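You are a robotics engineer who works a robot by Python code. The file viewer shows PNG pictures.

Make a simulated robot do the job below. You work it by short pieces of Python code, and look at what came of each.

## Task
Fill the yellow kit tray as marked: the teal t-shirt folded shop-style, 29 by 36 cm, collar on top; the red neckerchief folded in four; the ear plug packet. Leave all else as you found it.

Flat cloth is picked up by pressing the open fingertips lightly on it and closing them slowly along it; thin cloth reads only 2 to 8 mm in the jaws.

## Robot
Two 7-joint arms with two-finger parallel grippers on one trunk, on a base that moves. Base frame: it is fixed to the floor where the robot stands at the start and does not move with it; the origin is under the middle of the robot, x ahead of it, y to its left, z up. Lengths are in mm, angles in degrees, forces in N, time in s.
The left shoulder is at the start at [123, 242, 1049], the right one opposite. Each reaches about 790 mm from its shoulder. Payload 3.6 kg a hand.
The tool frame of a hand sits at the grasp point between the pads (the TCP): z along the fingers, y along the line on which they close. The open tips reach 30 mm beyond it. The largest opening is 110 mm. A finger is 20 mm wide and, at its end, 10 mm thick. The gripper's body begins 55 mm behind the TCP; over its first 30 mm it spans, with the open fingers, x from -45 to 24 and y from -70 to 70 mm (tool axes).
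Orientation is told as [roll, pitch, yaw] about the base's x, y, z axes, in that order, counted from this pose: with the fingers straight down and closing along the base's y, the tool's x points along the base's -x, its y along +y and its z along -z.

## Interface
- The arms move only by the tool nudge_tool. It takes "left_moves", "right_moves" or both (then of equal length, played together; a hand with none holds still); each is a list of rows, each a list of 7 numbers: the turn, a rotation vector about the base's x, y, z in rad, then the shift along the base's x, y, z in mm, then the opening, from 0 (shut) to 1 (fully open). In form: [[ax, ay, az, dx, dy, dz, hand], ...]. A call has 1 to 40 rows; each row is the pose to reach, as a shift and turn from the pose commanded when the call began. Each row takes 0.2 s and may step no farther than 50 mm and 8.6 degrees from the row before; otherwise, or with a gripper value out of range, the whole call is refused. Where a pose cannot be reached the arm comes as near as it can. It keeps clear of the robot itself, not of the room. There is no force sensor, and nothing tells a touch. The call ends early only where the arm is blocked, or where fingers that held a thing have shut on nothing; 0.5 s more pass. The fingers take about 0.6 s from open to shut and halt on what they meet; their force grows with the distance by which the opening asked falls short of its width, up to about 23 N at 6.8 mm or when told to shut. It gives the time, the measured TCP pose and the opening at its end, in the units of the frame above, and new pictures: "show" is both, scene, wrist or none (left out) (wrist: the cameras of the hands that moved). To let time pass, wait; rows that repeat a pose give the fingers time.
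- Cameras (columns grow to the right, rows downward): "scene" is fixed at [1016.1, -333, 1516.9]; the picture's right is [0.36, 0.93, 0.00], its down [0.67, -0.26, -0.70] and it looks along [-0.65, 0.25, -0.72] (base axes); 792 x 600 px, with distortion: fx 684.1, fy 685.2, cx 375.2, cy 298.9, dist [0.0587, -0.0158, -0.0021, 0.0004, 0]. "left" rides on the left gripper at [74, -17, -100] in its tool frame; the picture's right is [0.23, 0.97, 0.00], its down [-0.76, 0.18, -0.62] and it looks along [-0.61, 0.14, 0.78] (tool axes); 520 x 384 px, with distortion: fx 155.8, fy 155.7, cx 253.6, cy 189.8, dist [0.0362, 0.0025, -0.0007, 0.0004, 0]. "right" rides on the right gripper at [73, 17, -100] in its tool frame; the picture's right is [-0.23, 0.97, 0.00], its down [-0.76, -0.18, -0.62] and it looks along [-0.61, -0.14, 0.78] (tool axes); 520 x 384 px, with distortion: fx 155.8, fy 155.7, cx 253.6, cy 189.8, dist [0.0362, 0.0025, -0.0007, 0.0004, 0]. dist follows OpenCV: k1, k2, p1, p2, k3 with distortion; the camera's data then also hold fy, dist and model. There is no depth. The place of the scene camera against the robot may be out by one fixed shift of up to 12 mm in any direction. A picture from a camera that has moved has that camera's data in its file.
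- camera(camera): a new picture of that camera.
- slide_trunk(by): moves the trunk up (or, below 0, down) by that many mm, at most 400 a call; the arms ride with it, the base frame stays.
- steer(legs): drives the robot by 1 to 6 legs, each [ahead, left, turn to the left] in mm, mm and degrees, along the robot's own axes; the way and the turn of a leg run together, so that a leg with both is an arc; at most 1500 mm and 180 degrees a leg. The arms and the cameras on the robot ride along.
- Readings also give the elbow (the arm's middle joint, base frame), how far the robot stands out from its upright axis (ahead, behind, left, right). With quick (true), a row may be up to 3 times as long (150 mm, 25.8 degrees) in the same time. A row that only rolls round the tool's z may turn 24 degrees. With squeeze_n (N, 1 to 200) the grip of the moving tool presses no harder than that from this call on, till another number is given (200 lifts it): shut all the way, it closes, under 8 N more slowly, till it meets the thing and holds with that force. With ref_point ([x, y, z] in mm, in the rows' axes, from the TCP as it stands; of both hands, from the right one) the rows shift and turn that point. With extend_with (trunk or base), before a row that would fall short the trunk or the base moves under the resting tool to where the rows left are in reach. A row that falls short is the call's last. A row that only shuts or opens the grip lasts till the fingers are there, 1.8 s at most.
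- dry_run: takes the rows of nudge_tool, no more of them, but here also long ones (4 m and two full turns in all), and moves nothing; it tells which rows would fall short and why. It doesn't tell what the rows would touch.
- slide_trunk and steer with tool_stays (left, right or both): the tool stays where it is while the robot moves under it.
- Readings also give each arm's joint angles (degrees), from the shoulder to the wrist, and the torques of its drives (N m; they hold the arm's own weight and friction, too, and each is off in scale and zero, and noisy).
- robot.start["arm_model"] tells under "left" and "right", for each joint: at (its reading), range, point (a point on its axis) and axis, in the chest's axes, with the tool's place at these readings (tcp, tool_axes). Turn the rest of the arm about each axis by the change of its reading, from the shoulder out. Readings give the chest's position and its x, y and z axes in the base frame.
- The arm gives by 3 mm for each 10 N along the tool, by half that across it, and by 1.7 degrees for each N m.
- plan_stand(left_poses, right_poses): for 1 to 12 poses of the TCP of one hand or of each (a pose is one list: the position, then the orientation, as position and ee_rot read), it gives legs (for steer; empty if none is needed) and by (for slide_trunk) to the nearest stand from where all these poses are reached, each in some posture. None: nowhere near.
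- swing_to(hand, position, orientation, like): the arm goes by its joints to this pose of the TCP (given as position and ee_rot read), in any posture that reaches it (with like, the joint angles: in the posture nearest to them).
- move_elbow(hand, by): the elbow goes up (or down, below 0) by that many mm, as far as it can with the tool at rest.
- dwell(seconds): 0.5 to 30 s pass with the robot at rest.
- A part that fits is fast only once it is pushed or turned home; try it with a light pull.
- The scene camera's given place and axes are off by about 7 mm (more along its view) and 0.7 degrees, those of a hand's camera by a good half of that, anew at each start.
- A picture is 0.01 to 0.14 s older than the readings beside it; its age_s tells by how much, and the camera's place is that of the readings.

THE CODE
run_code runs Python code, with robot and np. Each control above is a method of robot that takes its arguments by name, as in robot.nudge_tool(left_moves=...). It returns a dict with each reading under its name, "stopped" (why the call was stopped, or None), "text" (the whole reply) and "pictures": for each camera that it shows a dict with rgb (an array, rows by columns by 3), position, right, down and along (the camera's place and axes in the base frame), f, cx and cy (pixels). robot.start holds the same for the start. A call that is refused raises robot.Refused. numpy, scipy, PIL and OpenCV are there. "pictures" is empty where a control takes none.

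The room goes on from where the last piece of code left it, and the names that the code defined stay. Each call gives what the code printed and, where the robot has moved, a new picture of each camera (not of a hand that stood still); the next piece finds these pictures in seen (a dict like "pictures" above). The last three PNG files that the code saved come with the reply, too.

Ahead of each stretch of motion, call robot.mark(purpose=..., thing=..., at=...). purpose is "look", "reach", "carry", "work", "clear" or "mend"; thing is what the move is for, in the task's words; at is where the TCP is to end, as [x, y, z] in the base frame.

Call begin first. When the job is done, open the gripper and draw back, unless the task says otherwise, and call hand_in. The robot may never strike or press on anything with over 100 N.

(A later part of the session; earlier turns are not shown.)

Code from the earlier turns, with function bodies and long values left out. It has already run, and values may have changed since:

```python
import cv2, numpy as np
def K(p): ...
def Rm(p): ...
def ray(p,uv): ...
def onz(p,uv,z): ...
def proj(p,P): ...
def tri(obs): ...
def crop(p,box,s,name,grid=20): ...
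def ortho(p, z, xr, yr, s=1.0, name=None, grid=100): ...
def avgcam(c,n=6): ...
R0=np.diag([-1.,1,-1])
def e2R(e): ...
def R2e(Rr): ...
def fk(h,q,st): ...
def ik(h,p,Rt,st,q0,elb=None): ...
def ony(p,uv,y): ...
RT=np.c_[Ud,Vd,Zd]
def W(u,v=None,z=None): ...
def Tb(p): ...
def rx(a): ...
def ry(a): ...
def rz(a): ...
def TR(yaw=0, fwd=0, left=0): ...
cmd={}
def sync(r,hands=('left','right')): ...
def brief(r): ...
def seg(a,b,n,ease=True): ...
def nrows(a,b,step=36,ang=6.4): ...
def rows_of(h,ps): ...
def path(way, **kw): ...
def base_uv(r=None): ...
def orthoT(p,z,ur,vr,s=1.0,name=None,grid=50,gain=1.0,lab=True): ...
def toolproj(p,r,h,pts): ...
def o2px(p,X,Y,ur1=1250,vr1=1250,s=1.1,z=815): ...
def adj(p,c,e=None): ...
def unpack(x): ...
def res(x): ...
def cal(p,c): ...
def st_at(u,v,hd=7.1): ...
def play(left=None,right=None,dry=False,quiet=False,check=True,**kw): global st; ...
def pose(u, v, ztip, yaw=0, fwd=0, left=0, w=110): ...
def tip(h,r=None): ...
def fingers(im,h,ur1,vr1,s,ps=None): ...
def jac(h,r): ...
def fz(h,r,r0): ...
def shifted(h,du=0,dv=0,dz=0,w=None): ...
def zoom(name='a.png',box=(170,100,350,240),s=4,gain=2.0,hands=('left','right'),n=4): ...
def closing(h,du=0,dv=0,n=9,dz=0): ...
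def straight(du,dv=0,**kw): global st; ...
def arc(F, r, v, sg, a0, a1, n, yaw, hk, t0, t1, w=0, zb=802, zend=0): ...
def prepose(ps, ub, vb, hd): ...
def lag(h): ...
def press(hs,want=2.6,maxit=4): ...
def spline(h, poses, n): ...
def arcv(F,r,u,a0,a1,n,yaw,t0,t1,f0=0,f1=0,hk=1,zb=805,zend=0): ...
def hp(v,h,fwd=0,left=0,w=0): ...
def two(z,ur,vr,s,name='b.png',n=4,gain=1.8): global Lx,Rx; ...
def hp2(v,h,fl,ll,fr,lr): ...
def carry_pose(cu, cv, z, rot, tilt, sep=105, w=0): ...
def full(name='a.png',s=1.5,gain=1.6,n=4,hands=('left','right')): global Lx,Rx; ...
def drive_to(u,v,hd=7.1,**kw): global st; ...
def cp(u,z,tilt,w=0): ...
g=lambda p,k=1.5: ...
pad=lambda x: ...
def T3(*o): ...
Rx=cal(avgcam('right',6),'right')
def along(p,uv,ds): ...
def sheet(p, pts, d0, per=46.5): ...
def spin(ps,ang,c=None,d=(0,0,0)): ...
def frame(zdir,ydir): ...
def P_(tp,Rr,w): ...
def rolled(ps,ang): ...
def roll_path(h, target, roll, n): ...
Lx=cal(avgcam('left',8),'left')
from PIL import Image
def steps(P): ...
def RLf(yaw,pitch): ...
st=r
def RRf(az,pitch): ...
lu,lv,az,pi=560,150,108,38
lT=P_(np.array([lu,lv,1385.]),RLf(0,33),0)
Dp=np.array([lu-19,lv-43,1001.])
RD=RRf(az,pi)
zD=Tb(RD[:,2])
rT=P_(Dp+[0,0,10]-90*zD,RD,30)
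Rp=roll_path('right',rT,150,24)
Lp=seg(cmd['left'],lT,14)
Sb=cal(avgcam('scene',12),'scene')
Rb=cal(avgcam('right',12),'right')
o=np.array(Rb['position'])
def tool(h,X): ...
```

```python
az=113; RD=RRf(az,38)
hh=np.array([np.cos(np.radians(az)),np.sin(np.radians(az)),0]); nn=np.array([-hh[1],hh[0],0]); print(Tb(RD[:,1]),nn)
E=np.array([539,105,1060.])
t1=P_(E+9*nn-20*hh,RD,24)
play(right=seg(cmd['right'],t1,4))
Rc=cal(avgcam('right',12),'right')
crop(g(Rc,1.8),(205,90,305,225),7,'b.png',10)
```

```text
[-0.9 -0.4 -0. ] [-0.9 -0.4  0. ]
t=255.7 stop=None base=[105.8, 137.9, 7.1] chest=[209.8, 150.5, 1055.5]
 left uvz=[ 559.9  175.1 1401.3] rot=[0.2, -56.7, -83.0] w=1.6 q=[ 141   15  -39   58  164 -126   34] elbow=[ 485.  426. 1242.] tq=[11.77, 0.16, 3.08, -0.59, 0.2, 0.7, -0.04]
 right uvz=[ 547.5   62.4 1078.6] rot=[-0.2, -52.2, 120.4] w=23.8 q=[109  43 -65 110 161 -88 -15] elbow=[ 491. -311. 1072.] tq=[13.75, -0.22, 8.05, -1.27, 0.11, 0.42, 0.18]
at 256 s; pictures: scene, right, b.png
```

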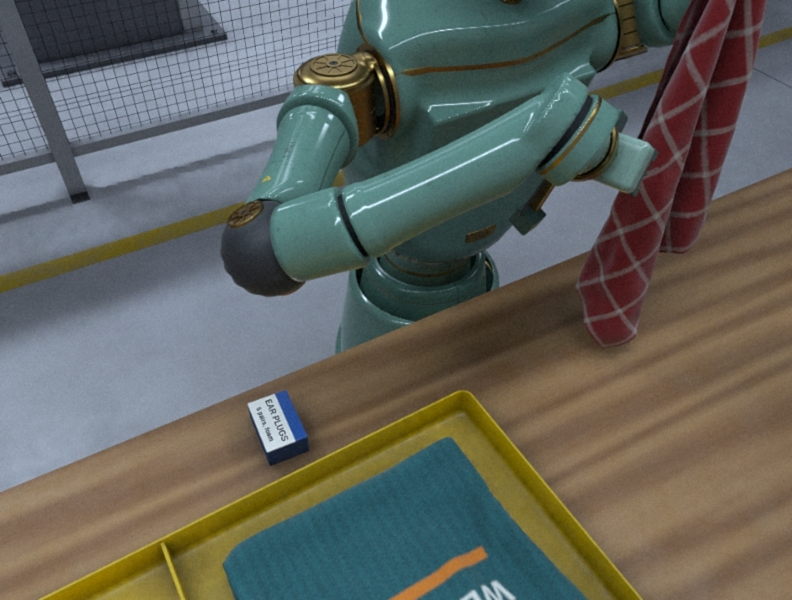

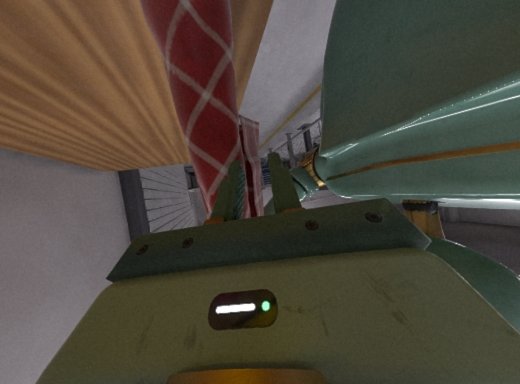

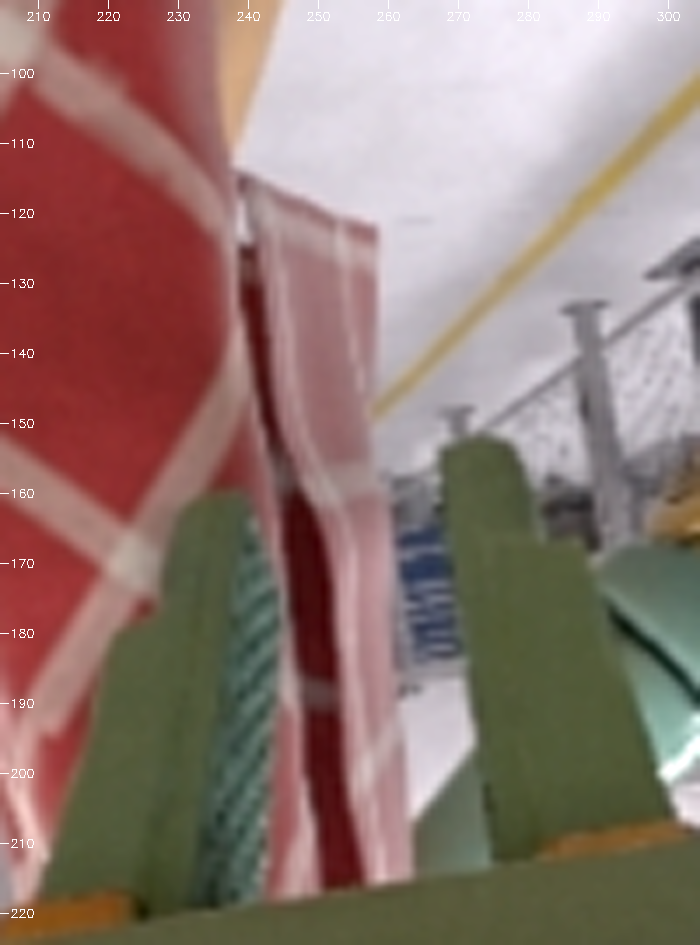

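```python
for k,(a,b) in {'D':((254,124),(238.5,114)),'d0':((257.3,127.7),(242.5,119)),'d1':((265.7,129.3),(253,124)),'u1':((263.7,159.3),(251.2,159.8)),'u2':((268,191),(256.3,200)),'l2':((243.3,167.5),(223.5,169.5))}.items():
    print(k,end=' '); X=T3((Rb,a),(Rc,b)); print('   h,n',((X-tip('right'))@hh).round(1),((X-tip('right'))@nn).round(1))
# lateral place of the slit's two sides at the fingers' height, for several depths
o=Tb(np.array(Rc['position']))
for nm,uv in (('lobe',(245,172)),('edge',(252.3,172)),('flap outer',(260.5,172))):
    d=Tb(ray(Rc,uv)[0])
    print(nm,[(hd,((o+d*((tip('right')-o)@hh+hd)/(d@hh)-tip('right'))@np.c_[nn,[0,0,1]]).round(1)) for hd in (10,20,30,70)])
```

```text
D [540.8 110.  997.5] 0.3
   h,n 22.7 -12.4
d0 [ 537.1  110.3 1003. ] 0.1
   h,n 24.5 -9.1
d1 [510.9 154.  990.2] 0.2
   h,n 74.9 -2.2
u1 [ 535.7  109.7 1048.7] 0.3
   h,n 24.4 -7.6
u2 [ 538.9  105.5 1093.8] 0.0
   h,n 19.3 -8.9
l2 [ 569.2   91.  1058.5] 0.0
   h,n -5.9 -31.2
lobe [(10, array([-14.2,   2.6])), (20, array([-15.9,   1.3])), (30, array([-17.6,   0.1])), (70, array([-24.5,  -4.7]))]
edge [(10, array([-6.7,  4. ])), (20, array([-8. ,  2.9])), (30, array([-9.2,  1.7])), (70, array([-14.2,  -2.8]))]
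flap outer [(10, array([1.6, 5.6])), (20, array([0.8, 4.5])), (30, array([0.1, 3.5])), (70, array([-2.9, -0.6]))]
at 256 s; pictures: none, as the robot has not moved
```

```python
t0=E+9*nn-20*hh
t2=P_(t0+35*hh+0.5*nn+[0,0,-3],RD,24)
play(right=seg(cmd['right'],t2,4))
Rd=cal(avgcam('right',12),'right')
crop(g(Rd,1.8),(205,90,305,225),7,'b.png',10)
```

```text
t=256.9 stop=None base=[105.8, 137.9, 7.1] chest=[209.7, 150.5, 1055.5]
 left uvz=[ 560.   175.3 1401.3] rot=[0.2, -56.7, -83.0] w=1.6 q=[ 141   15  -39   58  164 -126   34] elbow=[ 485.  426. 1242.] tq=[11.95, 0.09, 2.94, -0.52, 0.22, 0.76, -0.06]
 right uvz=[ 533.4   93.5 1075.7] rot=[-0.3, -52.2, 120.4] w=23.8 q=[109  39 -66 113 156 -83 -12] elbow=[ 504. -293. 1074.] tq=[13.37, 0.25, 8.18, -1.15, 0.12, 0.43, 0.15]
at 258 s; pictures: scene, right, b.png
```

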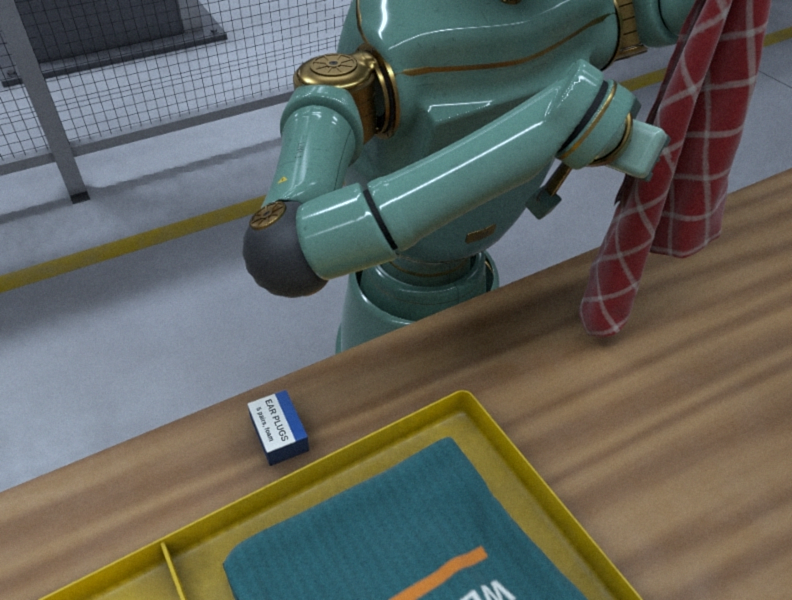

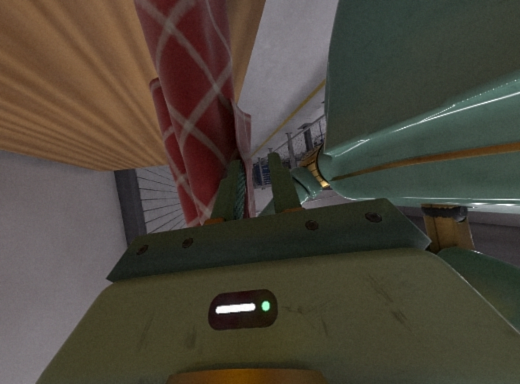

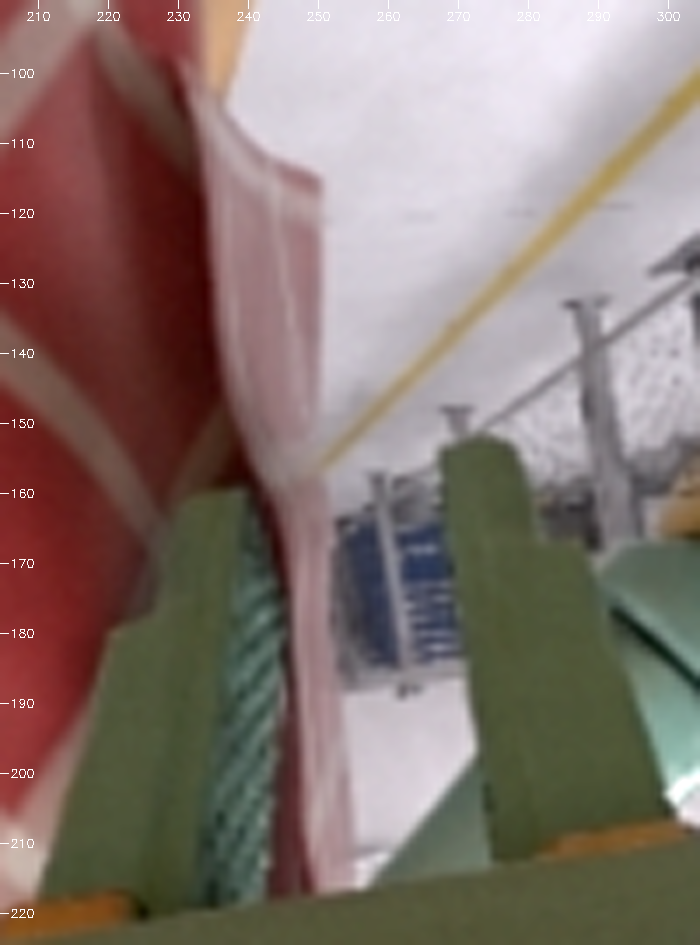

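```python
tp=tip('right'); print(tp)
for nm,uv,z in (('D',(230.7,98),997.5),('d0',(234.5,105.5),1003),('d1',(243.5,116),990.2)):
    X=Tb(onz(Rd,uv,z)); print(nm,X,'h,n',((X-tp)@hh).round(1),((X-tp)@nn).round(1))
print(proj(Rd,W(np.array([540.8,110,997.5]))),proj(Rd,W(np.array([535.7,109.7,1048.7]))),proj(Rd,W(np.array([538.9,105.5,1093.8]))),proj(Rd,W(np.array([510.9,154,990.2]))))
Ld=cal(avgcam('left',8),'left'); Sd=cal(avgcam('scene',8),'scene')
crop(g(Sd,1.6),(570,100,740,300),5,'a.png',10)
```

```text
[ 524.2  115.3 1057.3]
D [539.6 108.4 997.5] h,n -12.4 -11.5
d0 [ 537.   110.2 1003. ] h,n -9.7 -9.8
d1 [517.2 155.9 990.2] h,n 40.0 -9.4
[[229.2  99.1]] [[245.  156.1]] [[251.5 206.5]] [[248.9 115. ]]
at 258 s; pictures: a.png
```

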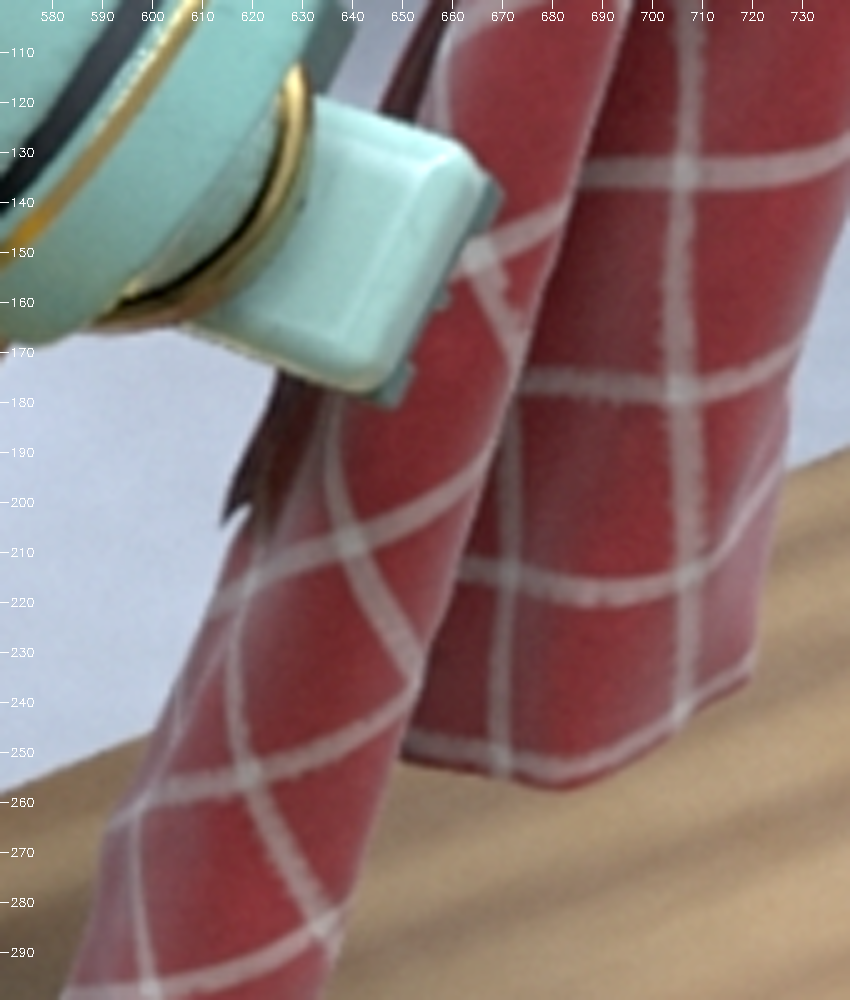

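```python
t3=shifted('right',*(3*hh+6*nn+np.array([0,0,-55])))
play(right=seg(cmd['right'],t3,5))
Re=cal(avgcam('right',12),'right')
crop(g(Re,1.8),(205,100,305,225),7,'b.png',10)
Se=cal(avgcam('scene',8),'scene')
crop(g(Se,1.6),(570,100,740,300),5,'a.png',10)
```

```text
t=259.8 stop=None base=[105.8, 137.9, 7.1] chest=[209.8, 150.4, 1055.4]
 left uvz=[ 560.   175.1 1401.4] rot=[0.2, -56.7, -83.0] w=1.6 q=[ 141   15  -39   58  164 -126   34] elbow=[ 485.  426. 1242.] tq=[12.35, -0.1, 3.02, -0.93, 0.18, 0.72, -0.06]
 right uvz=[ 526.5   93.9 1020.3] rot=[-0.3, -52.3, 120.5] w=23.8 q=[102  41 -67 118 148 -78 -15] elbow=[ 498. -303. 1039.] tq=[13.17, 0.2, 7.96, -0.52, 0.08, 0.4, 0.23]
at 260 s; pictures: scene, right, b.png, a.png
```

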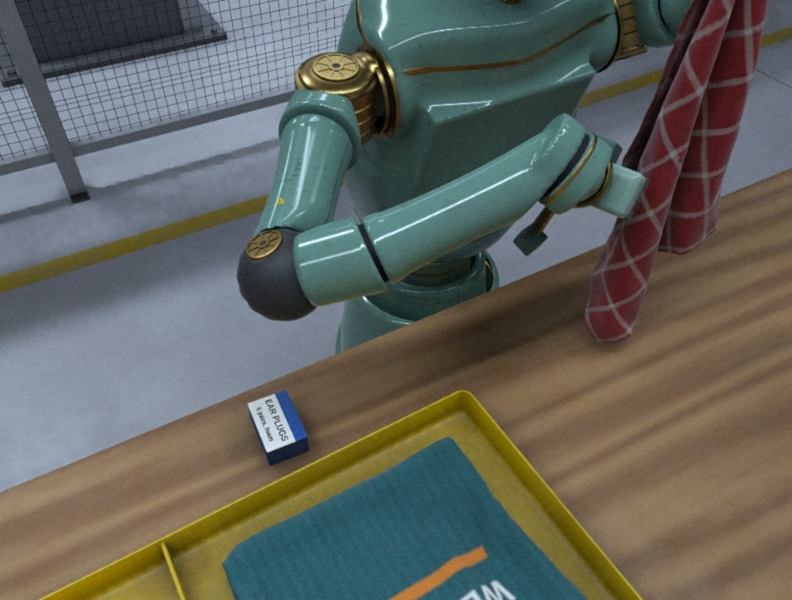

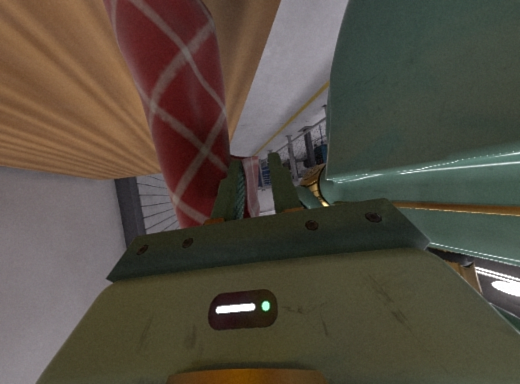

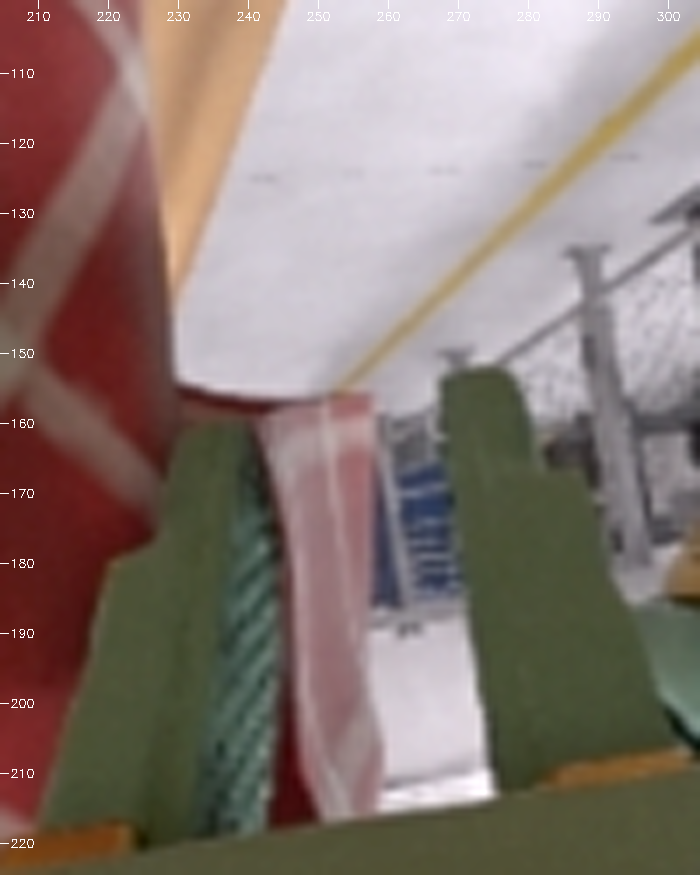

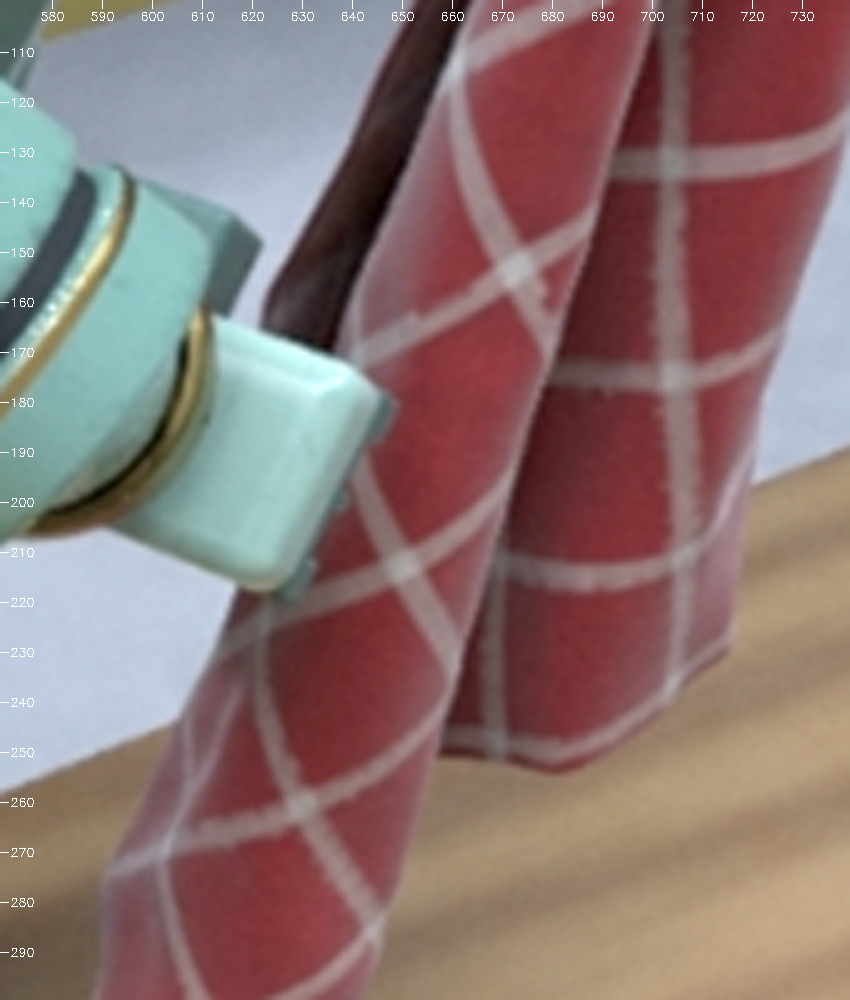

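```python
Re=cal(avgcam('right',24),'right')
crop(g(Re,2.0),(228,145,272,222),12,'b.png',5)
tp=tip('right'); o=Tb(np.array(Re['position'])); print(tp,o)
for uv in [(241.5,160),(245,165),(251.3,161),(251.5,214),(256,205)]:
    d=Tb(ray(Re,uv)[0])
    print(uv,[(hd,((o+d*((tp-o)@hh+hd)/(d@hh)-tp)@np.c_[nn,[0,0,1]]+[0,tp[2]]).round(1)) for hd in (-15,-5,5,15,40)])
p,Rm2,_=cmd['right']
for x in (10,0,-10): print(x,[proj(Re,p+Rm2@np.array([x,-12,z]))[0].round(1) for z in (30,20,10)])
```

```text
[ 517.3  115.8 1002. ] [ 563.2  -25.8 1023.9]
(241.5, 160) [(-15, array([-11.3, 996.9])), (-5, array([-13.1, 994.9])), (5, array([-14.9, 992.8])), (15, array([-16.7, 990.8])), (40, array([-21.3, 985.7]))]
(245, 165) [(-15, array([  -9. , 1001.7])), (-5, array([ -10.7, 1000.1])), (5, array([-12.3, 998.4])), (15, array([-14. , 996.7])), (40, array([-18.1, 992.6]))]
(251.3, 161) [(-15, array([ -3. , 999.4])), (-5, array([ -4.2, 997.6])), (5, array([ -5.4, 995.7])), (15, array([ -6.6, 993.9])), (40, array([ -9.6, 989.3]))]
(251.5, 214) [(-15, array([ -10.9, 1044.5])), (-5, array([ -12.7, 1046.1])), (5, array([ -14.5, 1047.6])), (15, array([ -16.3, 1049.2])), (40, array([ -20.7, 1053.1]))]
(256, 205) [(-15, array([  -5.6, 1037.5])), (-5, array([  -7. , 1038.5])), (5, array([  -8.4, 1039.5])), (15, array([  -9.8, 1040.5])), (40, array([ -13.3, 1043.1]))]
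10 [array([241.8, 158.7]), array([241.2, 164.2]), array([240.4, 170.2])]
0 [array([244.6, 168. ]), array([244.1, 173.6]), array([243.6, 180. ])]
-10 [array([247.2, 176.4]), array([246.8, 182.3]), array([246.5, 188.8])]
at 260 s; pictures: b.png
```

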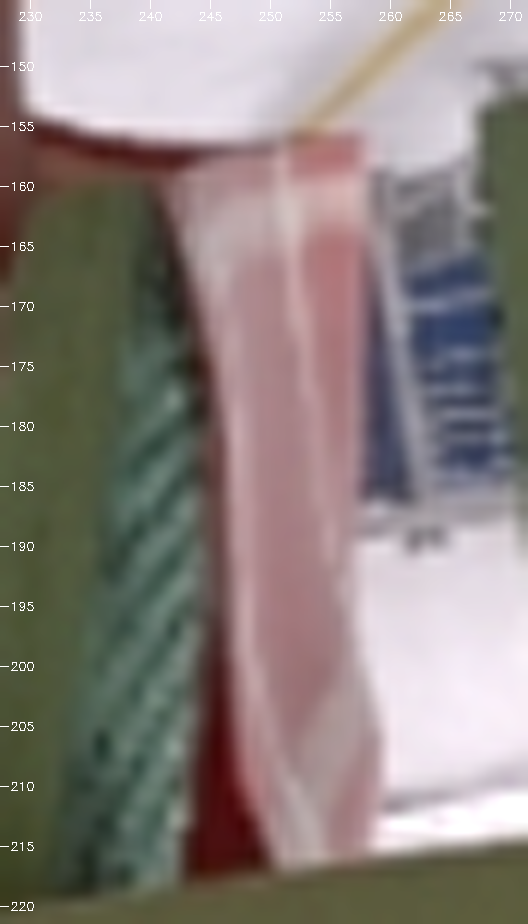

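```python
a=shifted('right',*(6*hh-1*nn+np.array([0,0,-1])))
b=(a[0]+W(-5*nn),a[1],0)
play(right=seg(cmd['right'],a,1)+seg(a,b,4,False)+[b],quiet=True)
Rf=cal(avgcam('right',8),'right')
crop(g(Rf,1.8),(205,100,305,225),6,'a.png',10)
print(st['right_width'])
c=shifted('right',*(-60*hh+25*nn+np.array([0,0,25])))
robot.mark(purpose='work',thing='red neckerchief',at=[float(x) for x in c[0]])
play(right=seg(cmd['right'],c,4))
Rg=cal(avgcam('right',8),'right')
crop(g(Rg,1.8),(165,40,345,225),5,'b.png',10)
```

```text
1.9
t=264.3 stop=None base=[105.8, 138.0, 7.1] chest=[209.8, 150.6, 1055.4]
 left uvz=[ 560.2  175.4 1401.2] rot=[0.2, -56.7, -82.9] w=1.6 q=[ 141   15  -39   58  164 -126   34] elbow=[ 485.  426. 1242.] tq=[12.52, -0.1, 3.08, -0.76, 0.21, 0.69, -0.05]
 right uvz=[ 530.7   37.6 1044.9] rot=[-0.1, -52.3, 120.3] w=1.9 q=[103  49 -63 117 159 -87 -17] elbow=[ 469. -339. 1048.] tq=[12.73, -0.22, 7.8, -1.05, 0.09, 0.43, 0.21]
at 268 s; pictures: scene, right, a.png, b.png
```

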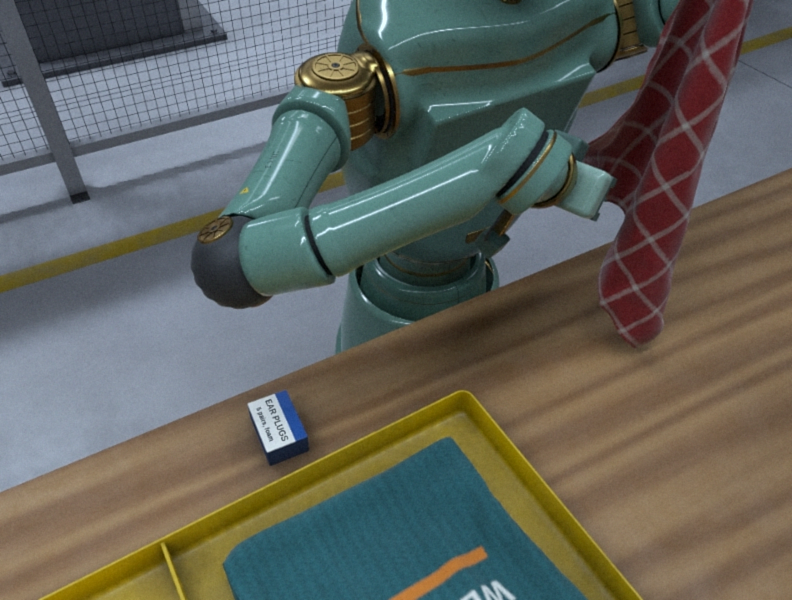

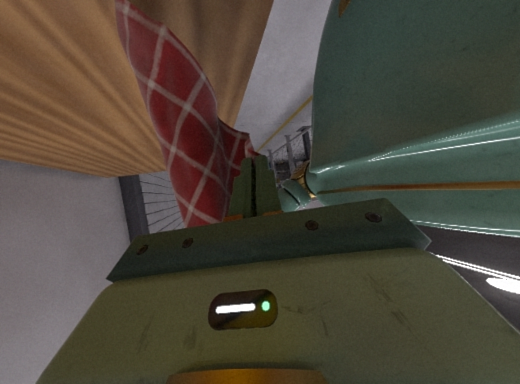

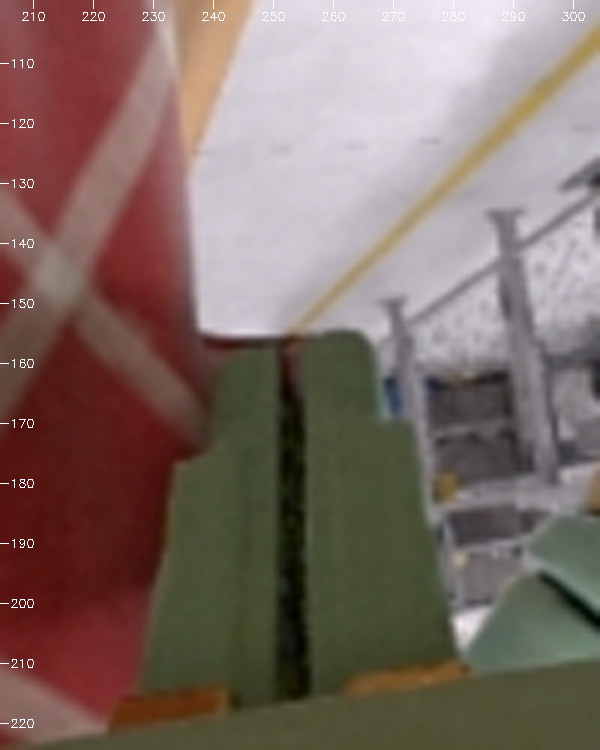

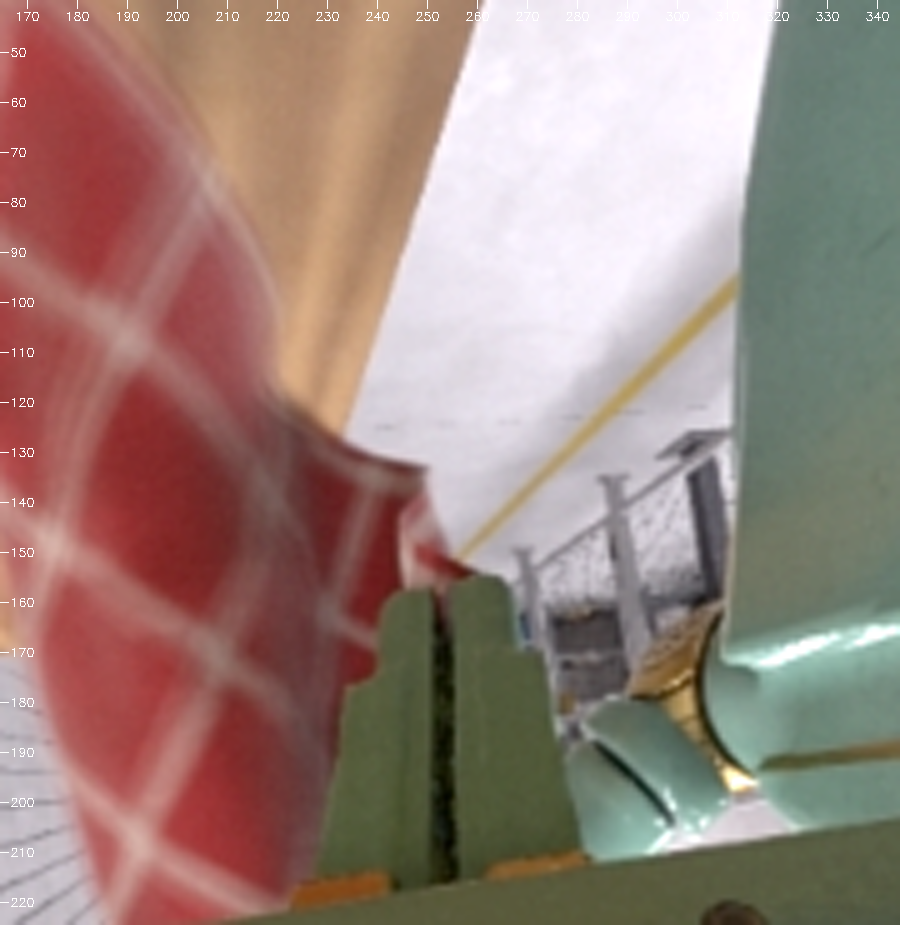

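```python
print(tip('left'),tip('right'),np.linalg.norm(tip('left')-tip('right')))
def HL(u,v,z,fwd,lean,w=0): # left hand, closing along u, leaning inward (toward -v) in the cloth's plane
    Rr=RT@ry(-fwd)@rx(-lean)@rz(-90)@R0; return (W(u,v,z)-30*Rr[:,2],Rr,w/110.)
def HR(u,v,z,fwd,lean,w=0):
    Rr=RT@ry(-fwd)@rx(lean)@rz(90)@R0; return (W(u,v,z)-30*Rr[:,2],Rr,w/110.)
print(Tb(HL(0,0,0,0,57)[1].T),Tb(cmd['left'][1].T))
print(Tb(HR(0,0,0,0,52)[1].T),Tb(cmd['right'][1].T))
def tipof(p): return Tb(p[0]+30*p[1][:,2])
for u,fw in [(540,25),(540,35),(540,45)]:
    Lp=spline('left',[HL(555,265,1360,fw*.5,52),HL(u,365,1250,fw,40)],22)
    Rp=spline('right',[HR(525,20,1130,fw*.5,35),HR(u,10,1250,fw,10)],22)
    print(steps([cmd['left']]+Lp),steps([cmd['right']]+Rp),[int(np.linalg.norm(tipof(a)-tipof(b))) for a,b in zip(Lp,Rp)])
    play(left=Lp,right=Rp,dry=True)
    q=np.array(st['right_joint angles'],float)
    for p in Rp: q,e,el=ik('right',p[0],p[1],st,q)
    print(q.round(),round(e,1),Tb(el).round())
```

```text
[ 560.3  150.3 1384.7] [ 521.4   59.4 1026.6] 371.56912882850486
[[-0.   0.5 -0.8]
 [ 1.   0.  -0. ]
 [-0.  -0.8 -0.5]] [[-0.   0.5 -0.8]
 [ 1.  -0.  -0. ]
 [ 0.  -0.8 -0.5]]
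[[-0.  -0.6 -0.8]
 [-1.   0.   0. ]
 [ 0.   0.8 -0.6]] [[ 0.2 -0.6 -0.8]
 [-0.9 -0.4 -0. ]
 [-0.3  0.7 -0.6]]
(np.float64(13.645189535124118), np.float64(1.6977946012723428)) (np.float64(13.230795622155528), np.float64(3.287164006403914)) [370, 368, 366, 364, 361, 359, 356, 354, 352, 349, 347, 344, 341, 339, 338, 337, 338, 340, 343, 346, 350, 354]
left hand would fall short: row 4, 5, 6, 7, 8, 9, 10, 11, 12, 13, 14, 15, 16, 17, 18, 19, 20, 21, 22 (row 4: joint 5 at its end (1 is at the shoulder); short by 10.0 mm and 1.0 degrees; another posture of the arm reaches the last pose; with extend_with the robot looks for a place from which the rows are in reach)
right hand would fall short: row 18, 19, 20, 21, 22 (row 18: joint 5 at its end (1 is at the shoulder); short by 7.0 mm and 1.0 degrees; another posture of the arm reaches the last pose; with extend_with the robot looks for a place from which the rows are in reach)
[ 165.   34.  -85.   97.  164. -121.   21.] 12.9 [ 387. -270. 1284.]
(np.float64(13.74072060456821), np.float64(2.205329123066714)) (np.float64(12.99304083539788), np.float64(3.5709319589763737)) [370, 368, 366, 364, 361, 359, 356, 354, 352, 349, 347, 344, 341, 339, 338, 337, 338, 340, 343, 346, 350, 354]
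left hand would fall short: row 5, 6, 7, 8, 9, 10, 11, 12, 13, 14, 15, 16, 17, 18, 19, 20, 21, 22 (row 5: joint 5 at its end (1 is at the shoulder); short by 13.0 mm and 2.0 degrees; another posture of the arm reaches the last pose; with extend_with the robot looks for a place from which the rows are in reach)
[ 163.   35.  -77.  102.  160. -125.   27.] 0.0 [ 392. -275. 1278.]
(np.float64(14.2709598785009), np.float64(2.701909730884984)) (np.float64(12.691458978409525), np.float64(3.909302501641425)) [370, 368, 365, 363, 360, 357, 355, 352, 350, 348, 345, 342, 339, 337, 336, 335, 336, 338, 342, 346, 350, 355]
left hand would fall short: row 6, 7, 8, 9, 10, 11, 12, 13, 14 (row 6: joint 5 at its end (1 is at the shoulder); short by 11.0 mm and 2.0 degrees; another posture of the arm reaches the last pose; with extend_with the robot looks for a place from which the rows are in reach)
[ 162.   38.  -74.  110.  150. -121.   28.] 0.0 [ 389. -286. 1272.]
at 270 s; pictures: scene
```

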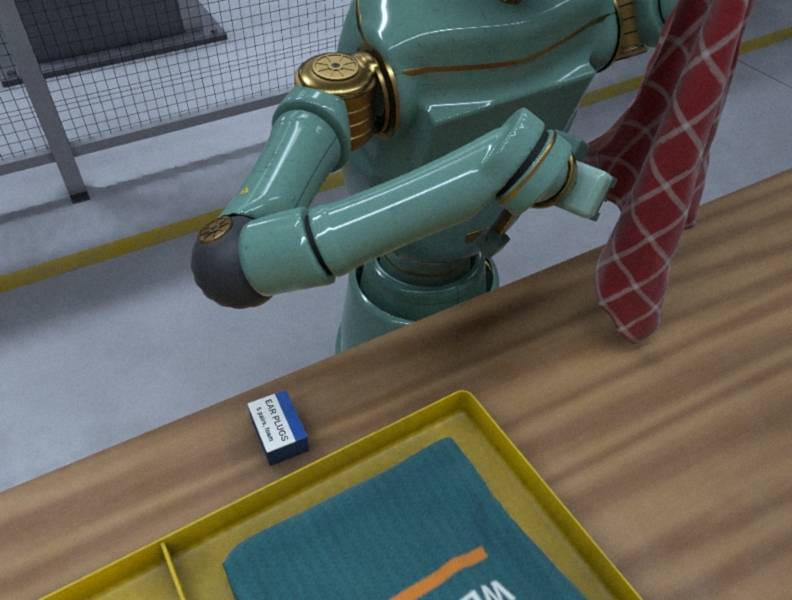

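```python
u=535;fw=50
Lp=spline('left',[HL(555,200,1378,22,53),HL(548,280,1340,42,46),HL(u,350,1235,fw,36)],20)
Rp=spline('right',[HR(524,15,1130,30,33),HR(u,-8,1235,fw,8)],20)
print(steps([cmd['left']]+Lp),steps([cmd['right']]+Rp),[int(np.linalg.norm(tipof(a)-tipof(b))) for a,b in zip(Lp,Rp)])
play(left=Lp,right=Rp,dry=True)
```

```text
(np.float64(18.58091548647177), np.float64(3.971260075788362)) (np.float64(13.307385487917577), np.float64(4.586422513893445)) [369, 366, 362, 358, 353, 349, 345, 341, 338, 335, 333, 332, 332, 332, 333, 335, 339, 345, 351, 357]
every row is in reach
at 270 s; pictures: scene
```

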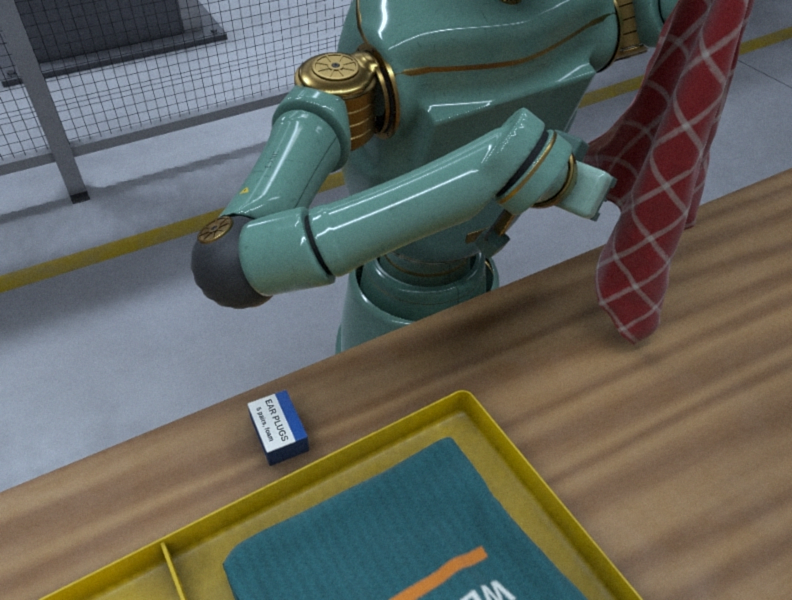

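```python
robot.mark(purpose='work',thing='red neckerchief',at=[float(x) for x in Lp[-1][0]])
play(left=Lp,right=Rp)
robot.dwell(seconds=0.5)
def full2(name='a.png',s=1.6,gain=1.6,n=6):
    global Lx,Rx
    Lx=cal(avgcam('left',n),'left'); Rx=cal(avgcam('right',n),'right')
    ims=[crop(np.clip(255*(p['rgb']/255.)**.8*gain*.85,0,255).astype(np.uint8),(0,0,520,384),s,name,40) for p in (Lx,Rx)]
    Image.fromarray(np.vstack(ims)).save(name)
full2()
```

```text
t=274.3 stop=None base=[105.8, 137.9, 7.1] chest=[209.8, 150.5, 1055.2]
 left uvz=[ 516.2  367.5 1250.1] rot=[55.6, -21.8, -111.8] w=1.6 q=[ 112   54  -15  119  155 -131   15] elbow=[ 434.  611. 1096.] tq=[8.42, -0.06, 2.3, -3.13, -0.39, 0.32, -0.17]
 right uvz=[ 512.2  -11.9 1254.6] rot=[-50.3, -5.2, 103.5] w=1.9 q=[ 160   41  -71  119  147 -123   33] elbow=[ 388. -303. 1259.] tq=[7.72, -2.29, 4.7, -4.83, -1.06, -0.48, 0.11]
at 277 s; pictures: scene, right, left, a.png
```

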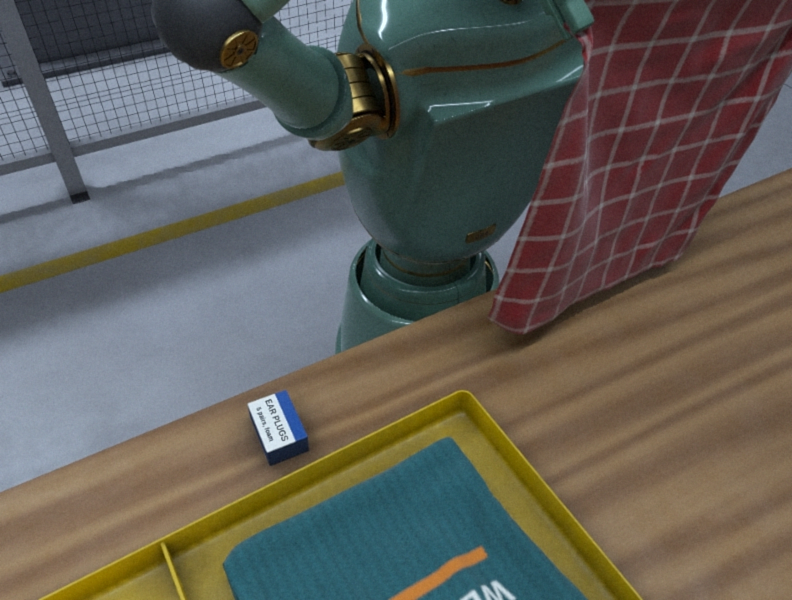

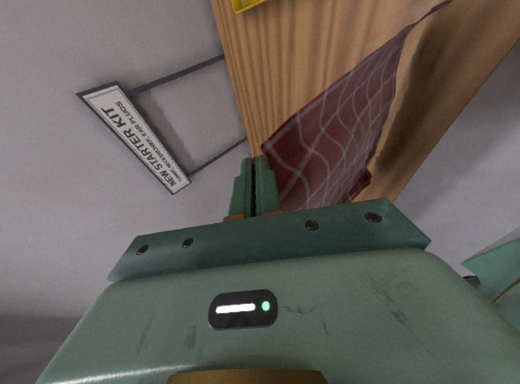

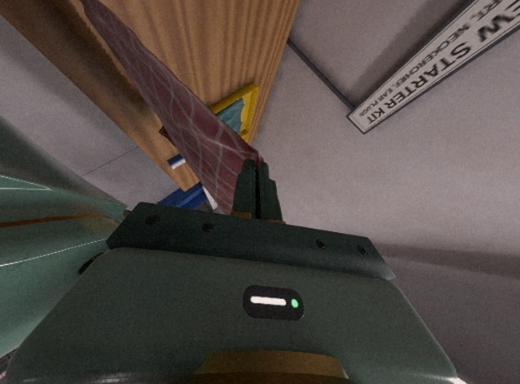

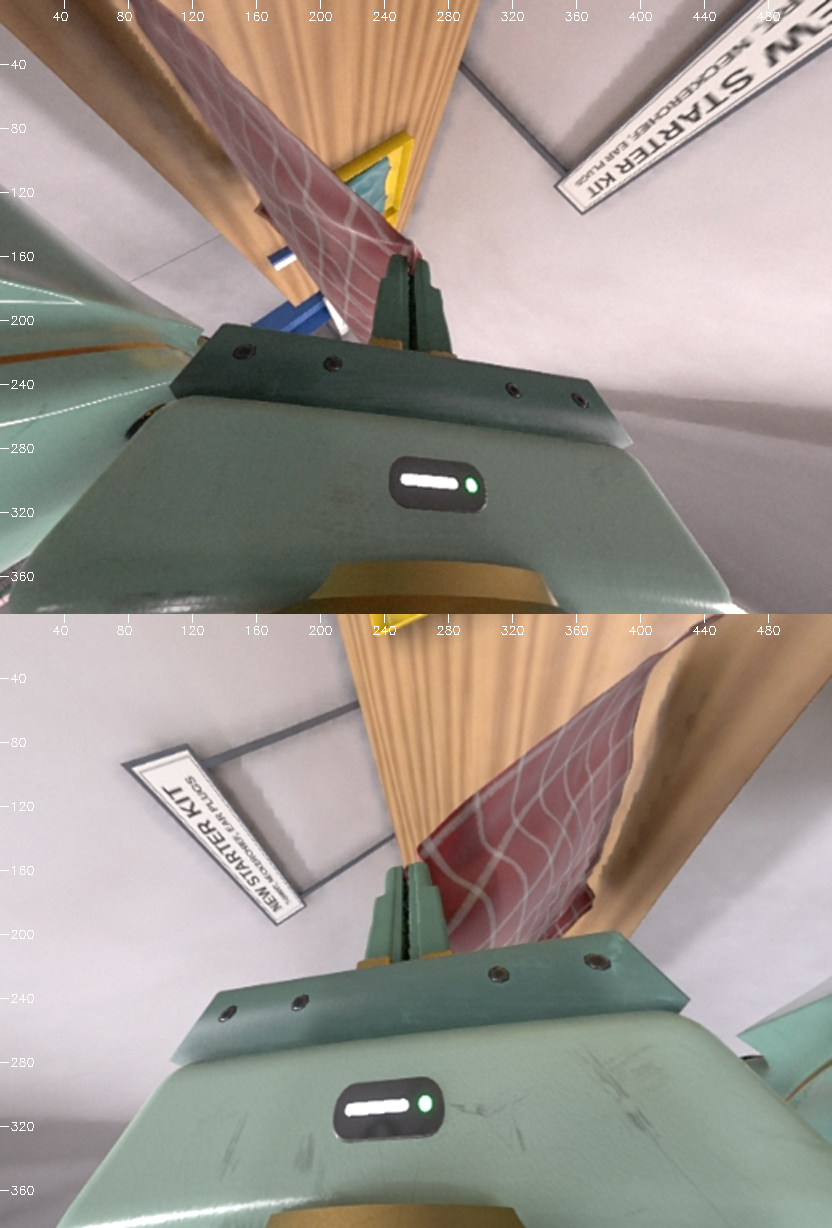

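```python
print(np.mean([robot.camera(camera='right')['right_joint torques'] for _ in range(1)],0) if False else '')
vL,vR=348,-6
def both(way,n):
    return dict(left=spline('left',[HL(u,vL,z,f,lL) for u,z,f,lL,lR in way],n),right=spline('right',[HR(u,vR,z,f,lR) for u,z,f,lL,lR in way],n))
P=both([(560,1190,50,36,8),(640,1120,48,35,8),(790,975,42,32,8)],18)
play(**P,dry=True)
robot.mark(purpose='work',thing='red neckerchief',at=[float(x) for x in P['left'][-1][0]])
play(**P)
full2()
two(801,(420,860),(-100,440),1.2)
```

```text
every row is in reach
t=280.6 stop=None base=[105.8, 137.9, 7.1] chest=[209.6, 150.4, 1055.6]
 left uvz=[772.1 363.3 993.6] rot=[46.8, -22.8, -105.5] w=1.6 q=[  67   14    5   99   98 -136  -32] elbow=[495. 443. 879.] tq=[14.74, 2.69, 1.07, 3.54, 0.36, 0.6, -0.12]
 right uvz=[770.2  -9.2 997.1] rot=[-42.6, -6.0, 102.9] w=1.9 q=[107  37 -74 104  88 -96   2] elbow=[ 512. -282. 1059.] tq=[14.98, 0.59, 8.89, 0.14, -0.91, -0.07, 0.13]
at 281 s; pictures: scene, right, left, a.png, b.png
```

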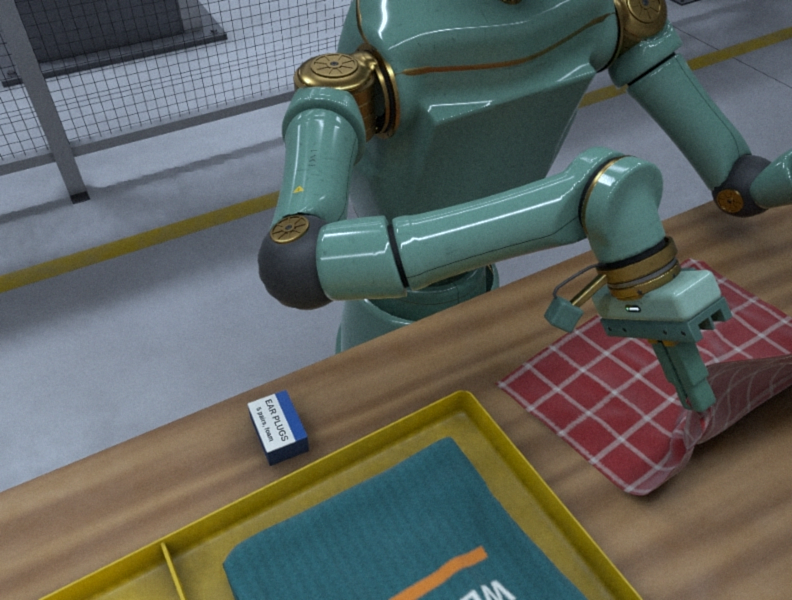

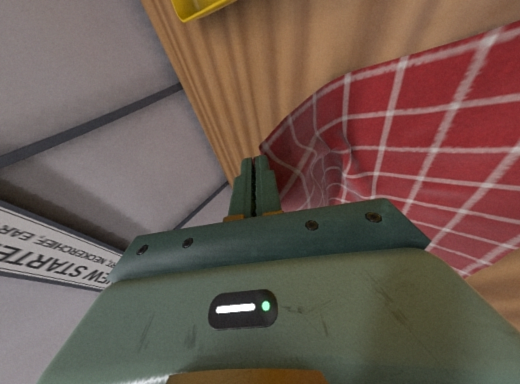

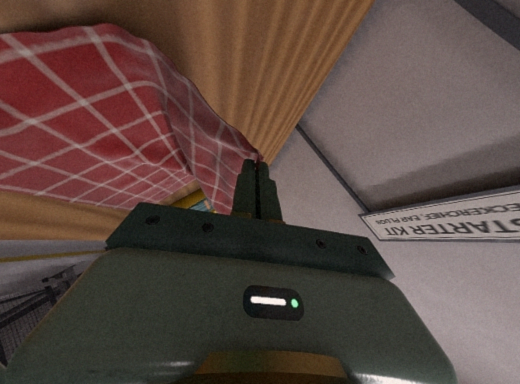

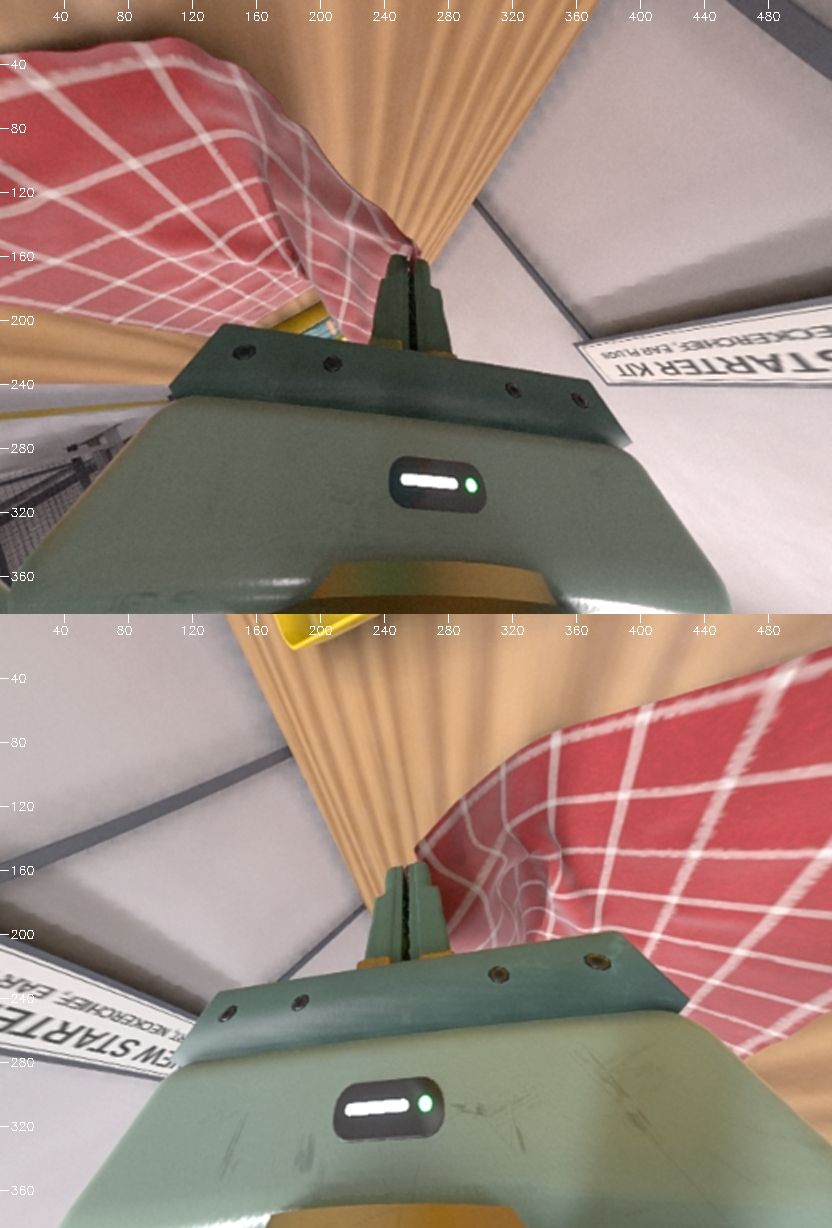

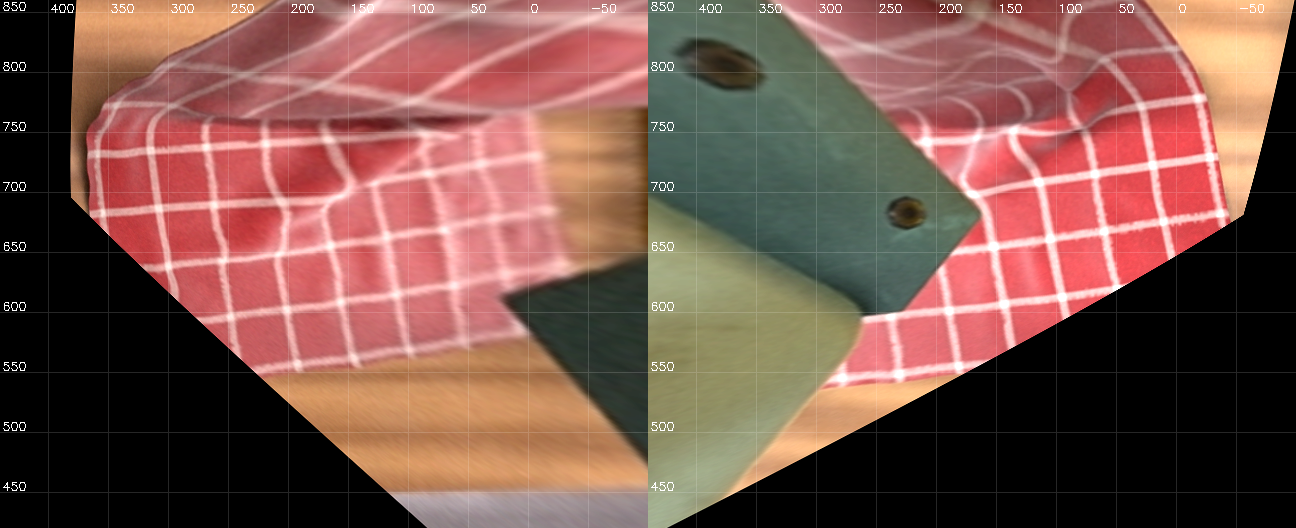

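```python
r=robot.move_elbow(hand='left',by=170); st=r; brief(r)
S1=cal(avgcam('scene',12),'scene')
orthoT(S1,801,(480,860),(-110,420),2.0,'a.png',gain=1.6)
two(801,(480,860),(-110,420),1.4)
```

```text
t=283.5 stop=None base=[105.8, 137.9, 7.1] chest=[209.9, 150.6, 1055.2]
 left uvz=[772.2 363.9 993.9] rot=[47.0, -22.9, -105.7] w=1.6 q=[102  59 -72  99 110 -62 -47] elbow=[ 429.  619. 1044.] tq=[13.25, 0.82, 7.81, -0.24, 0.14, 0.62, -0.13]
 right uvz=[770.3  -9.7 997. ] rot=[-42.6, -6.0, 102.9] w=1.9 q=[107  37 -74 104  88 -96   2] elbow=[ 512. -283. 1059.] tq=[15.47, 0.24, 8.9, -0.21, -0.81, -0.15, 0.15]
at 284 s; pictures: scene, a.png, b.png
```

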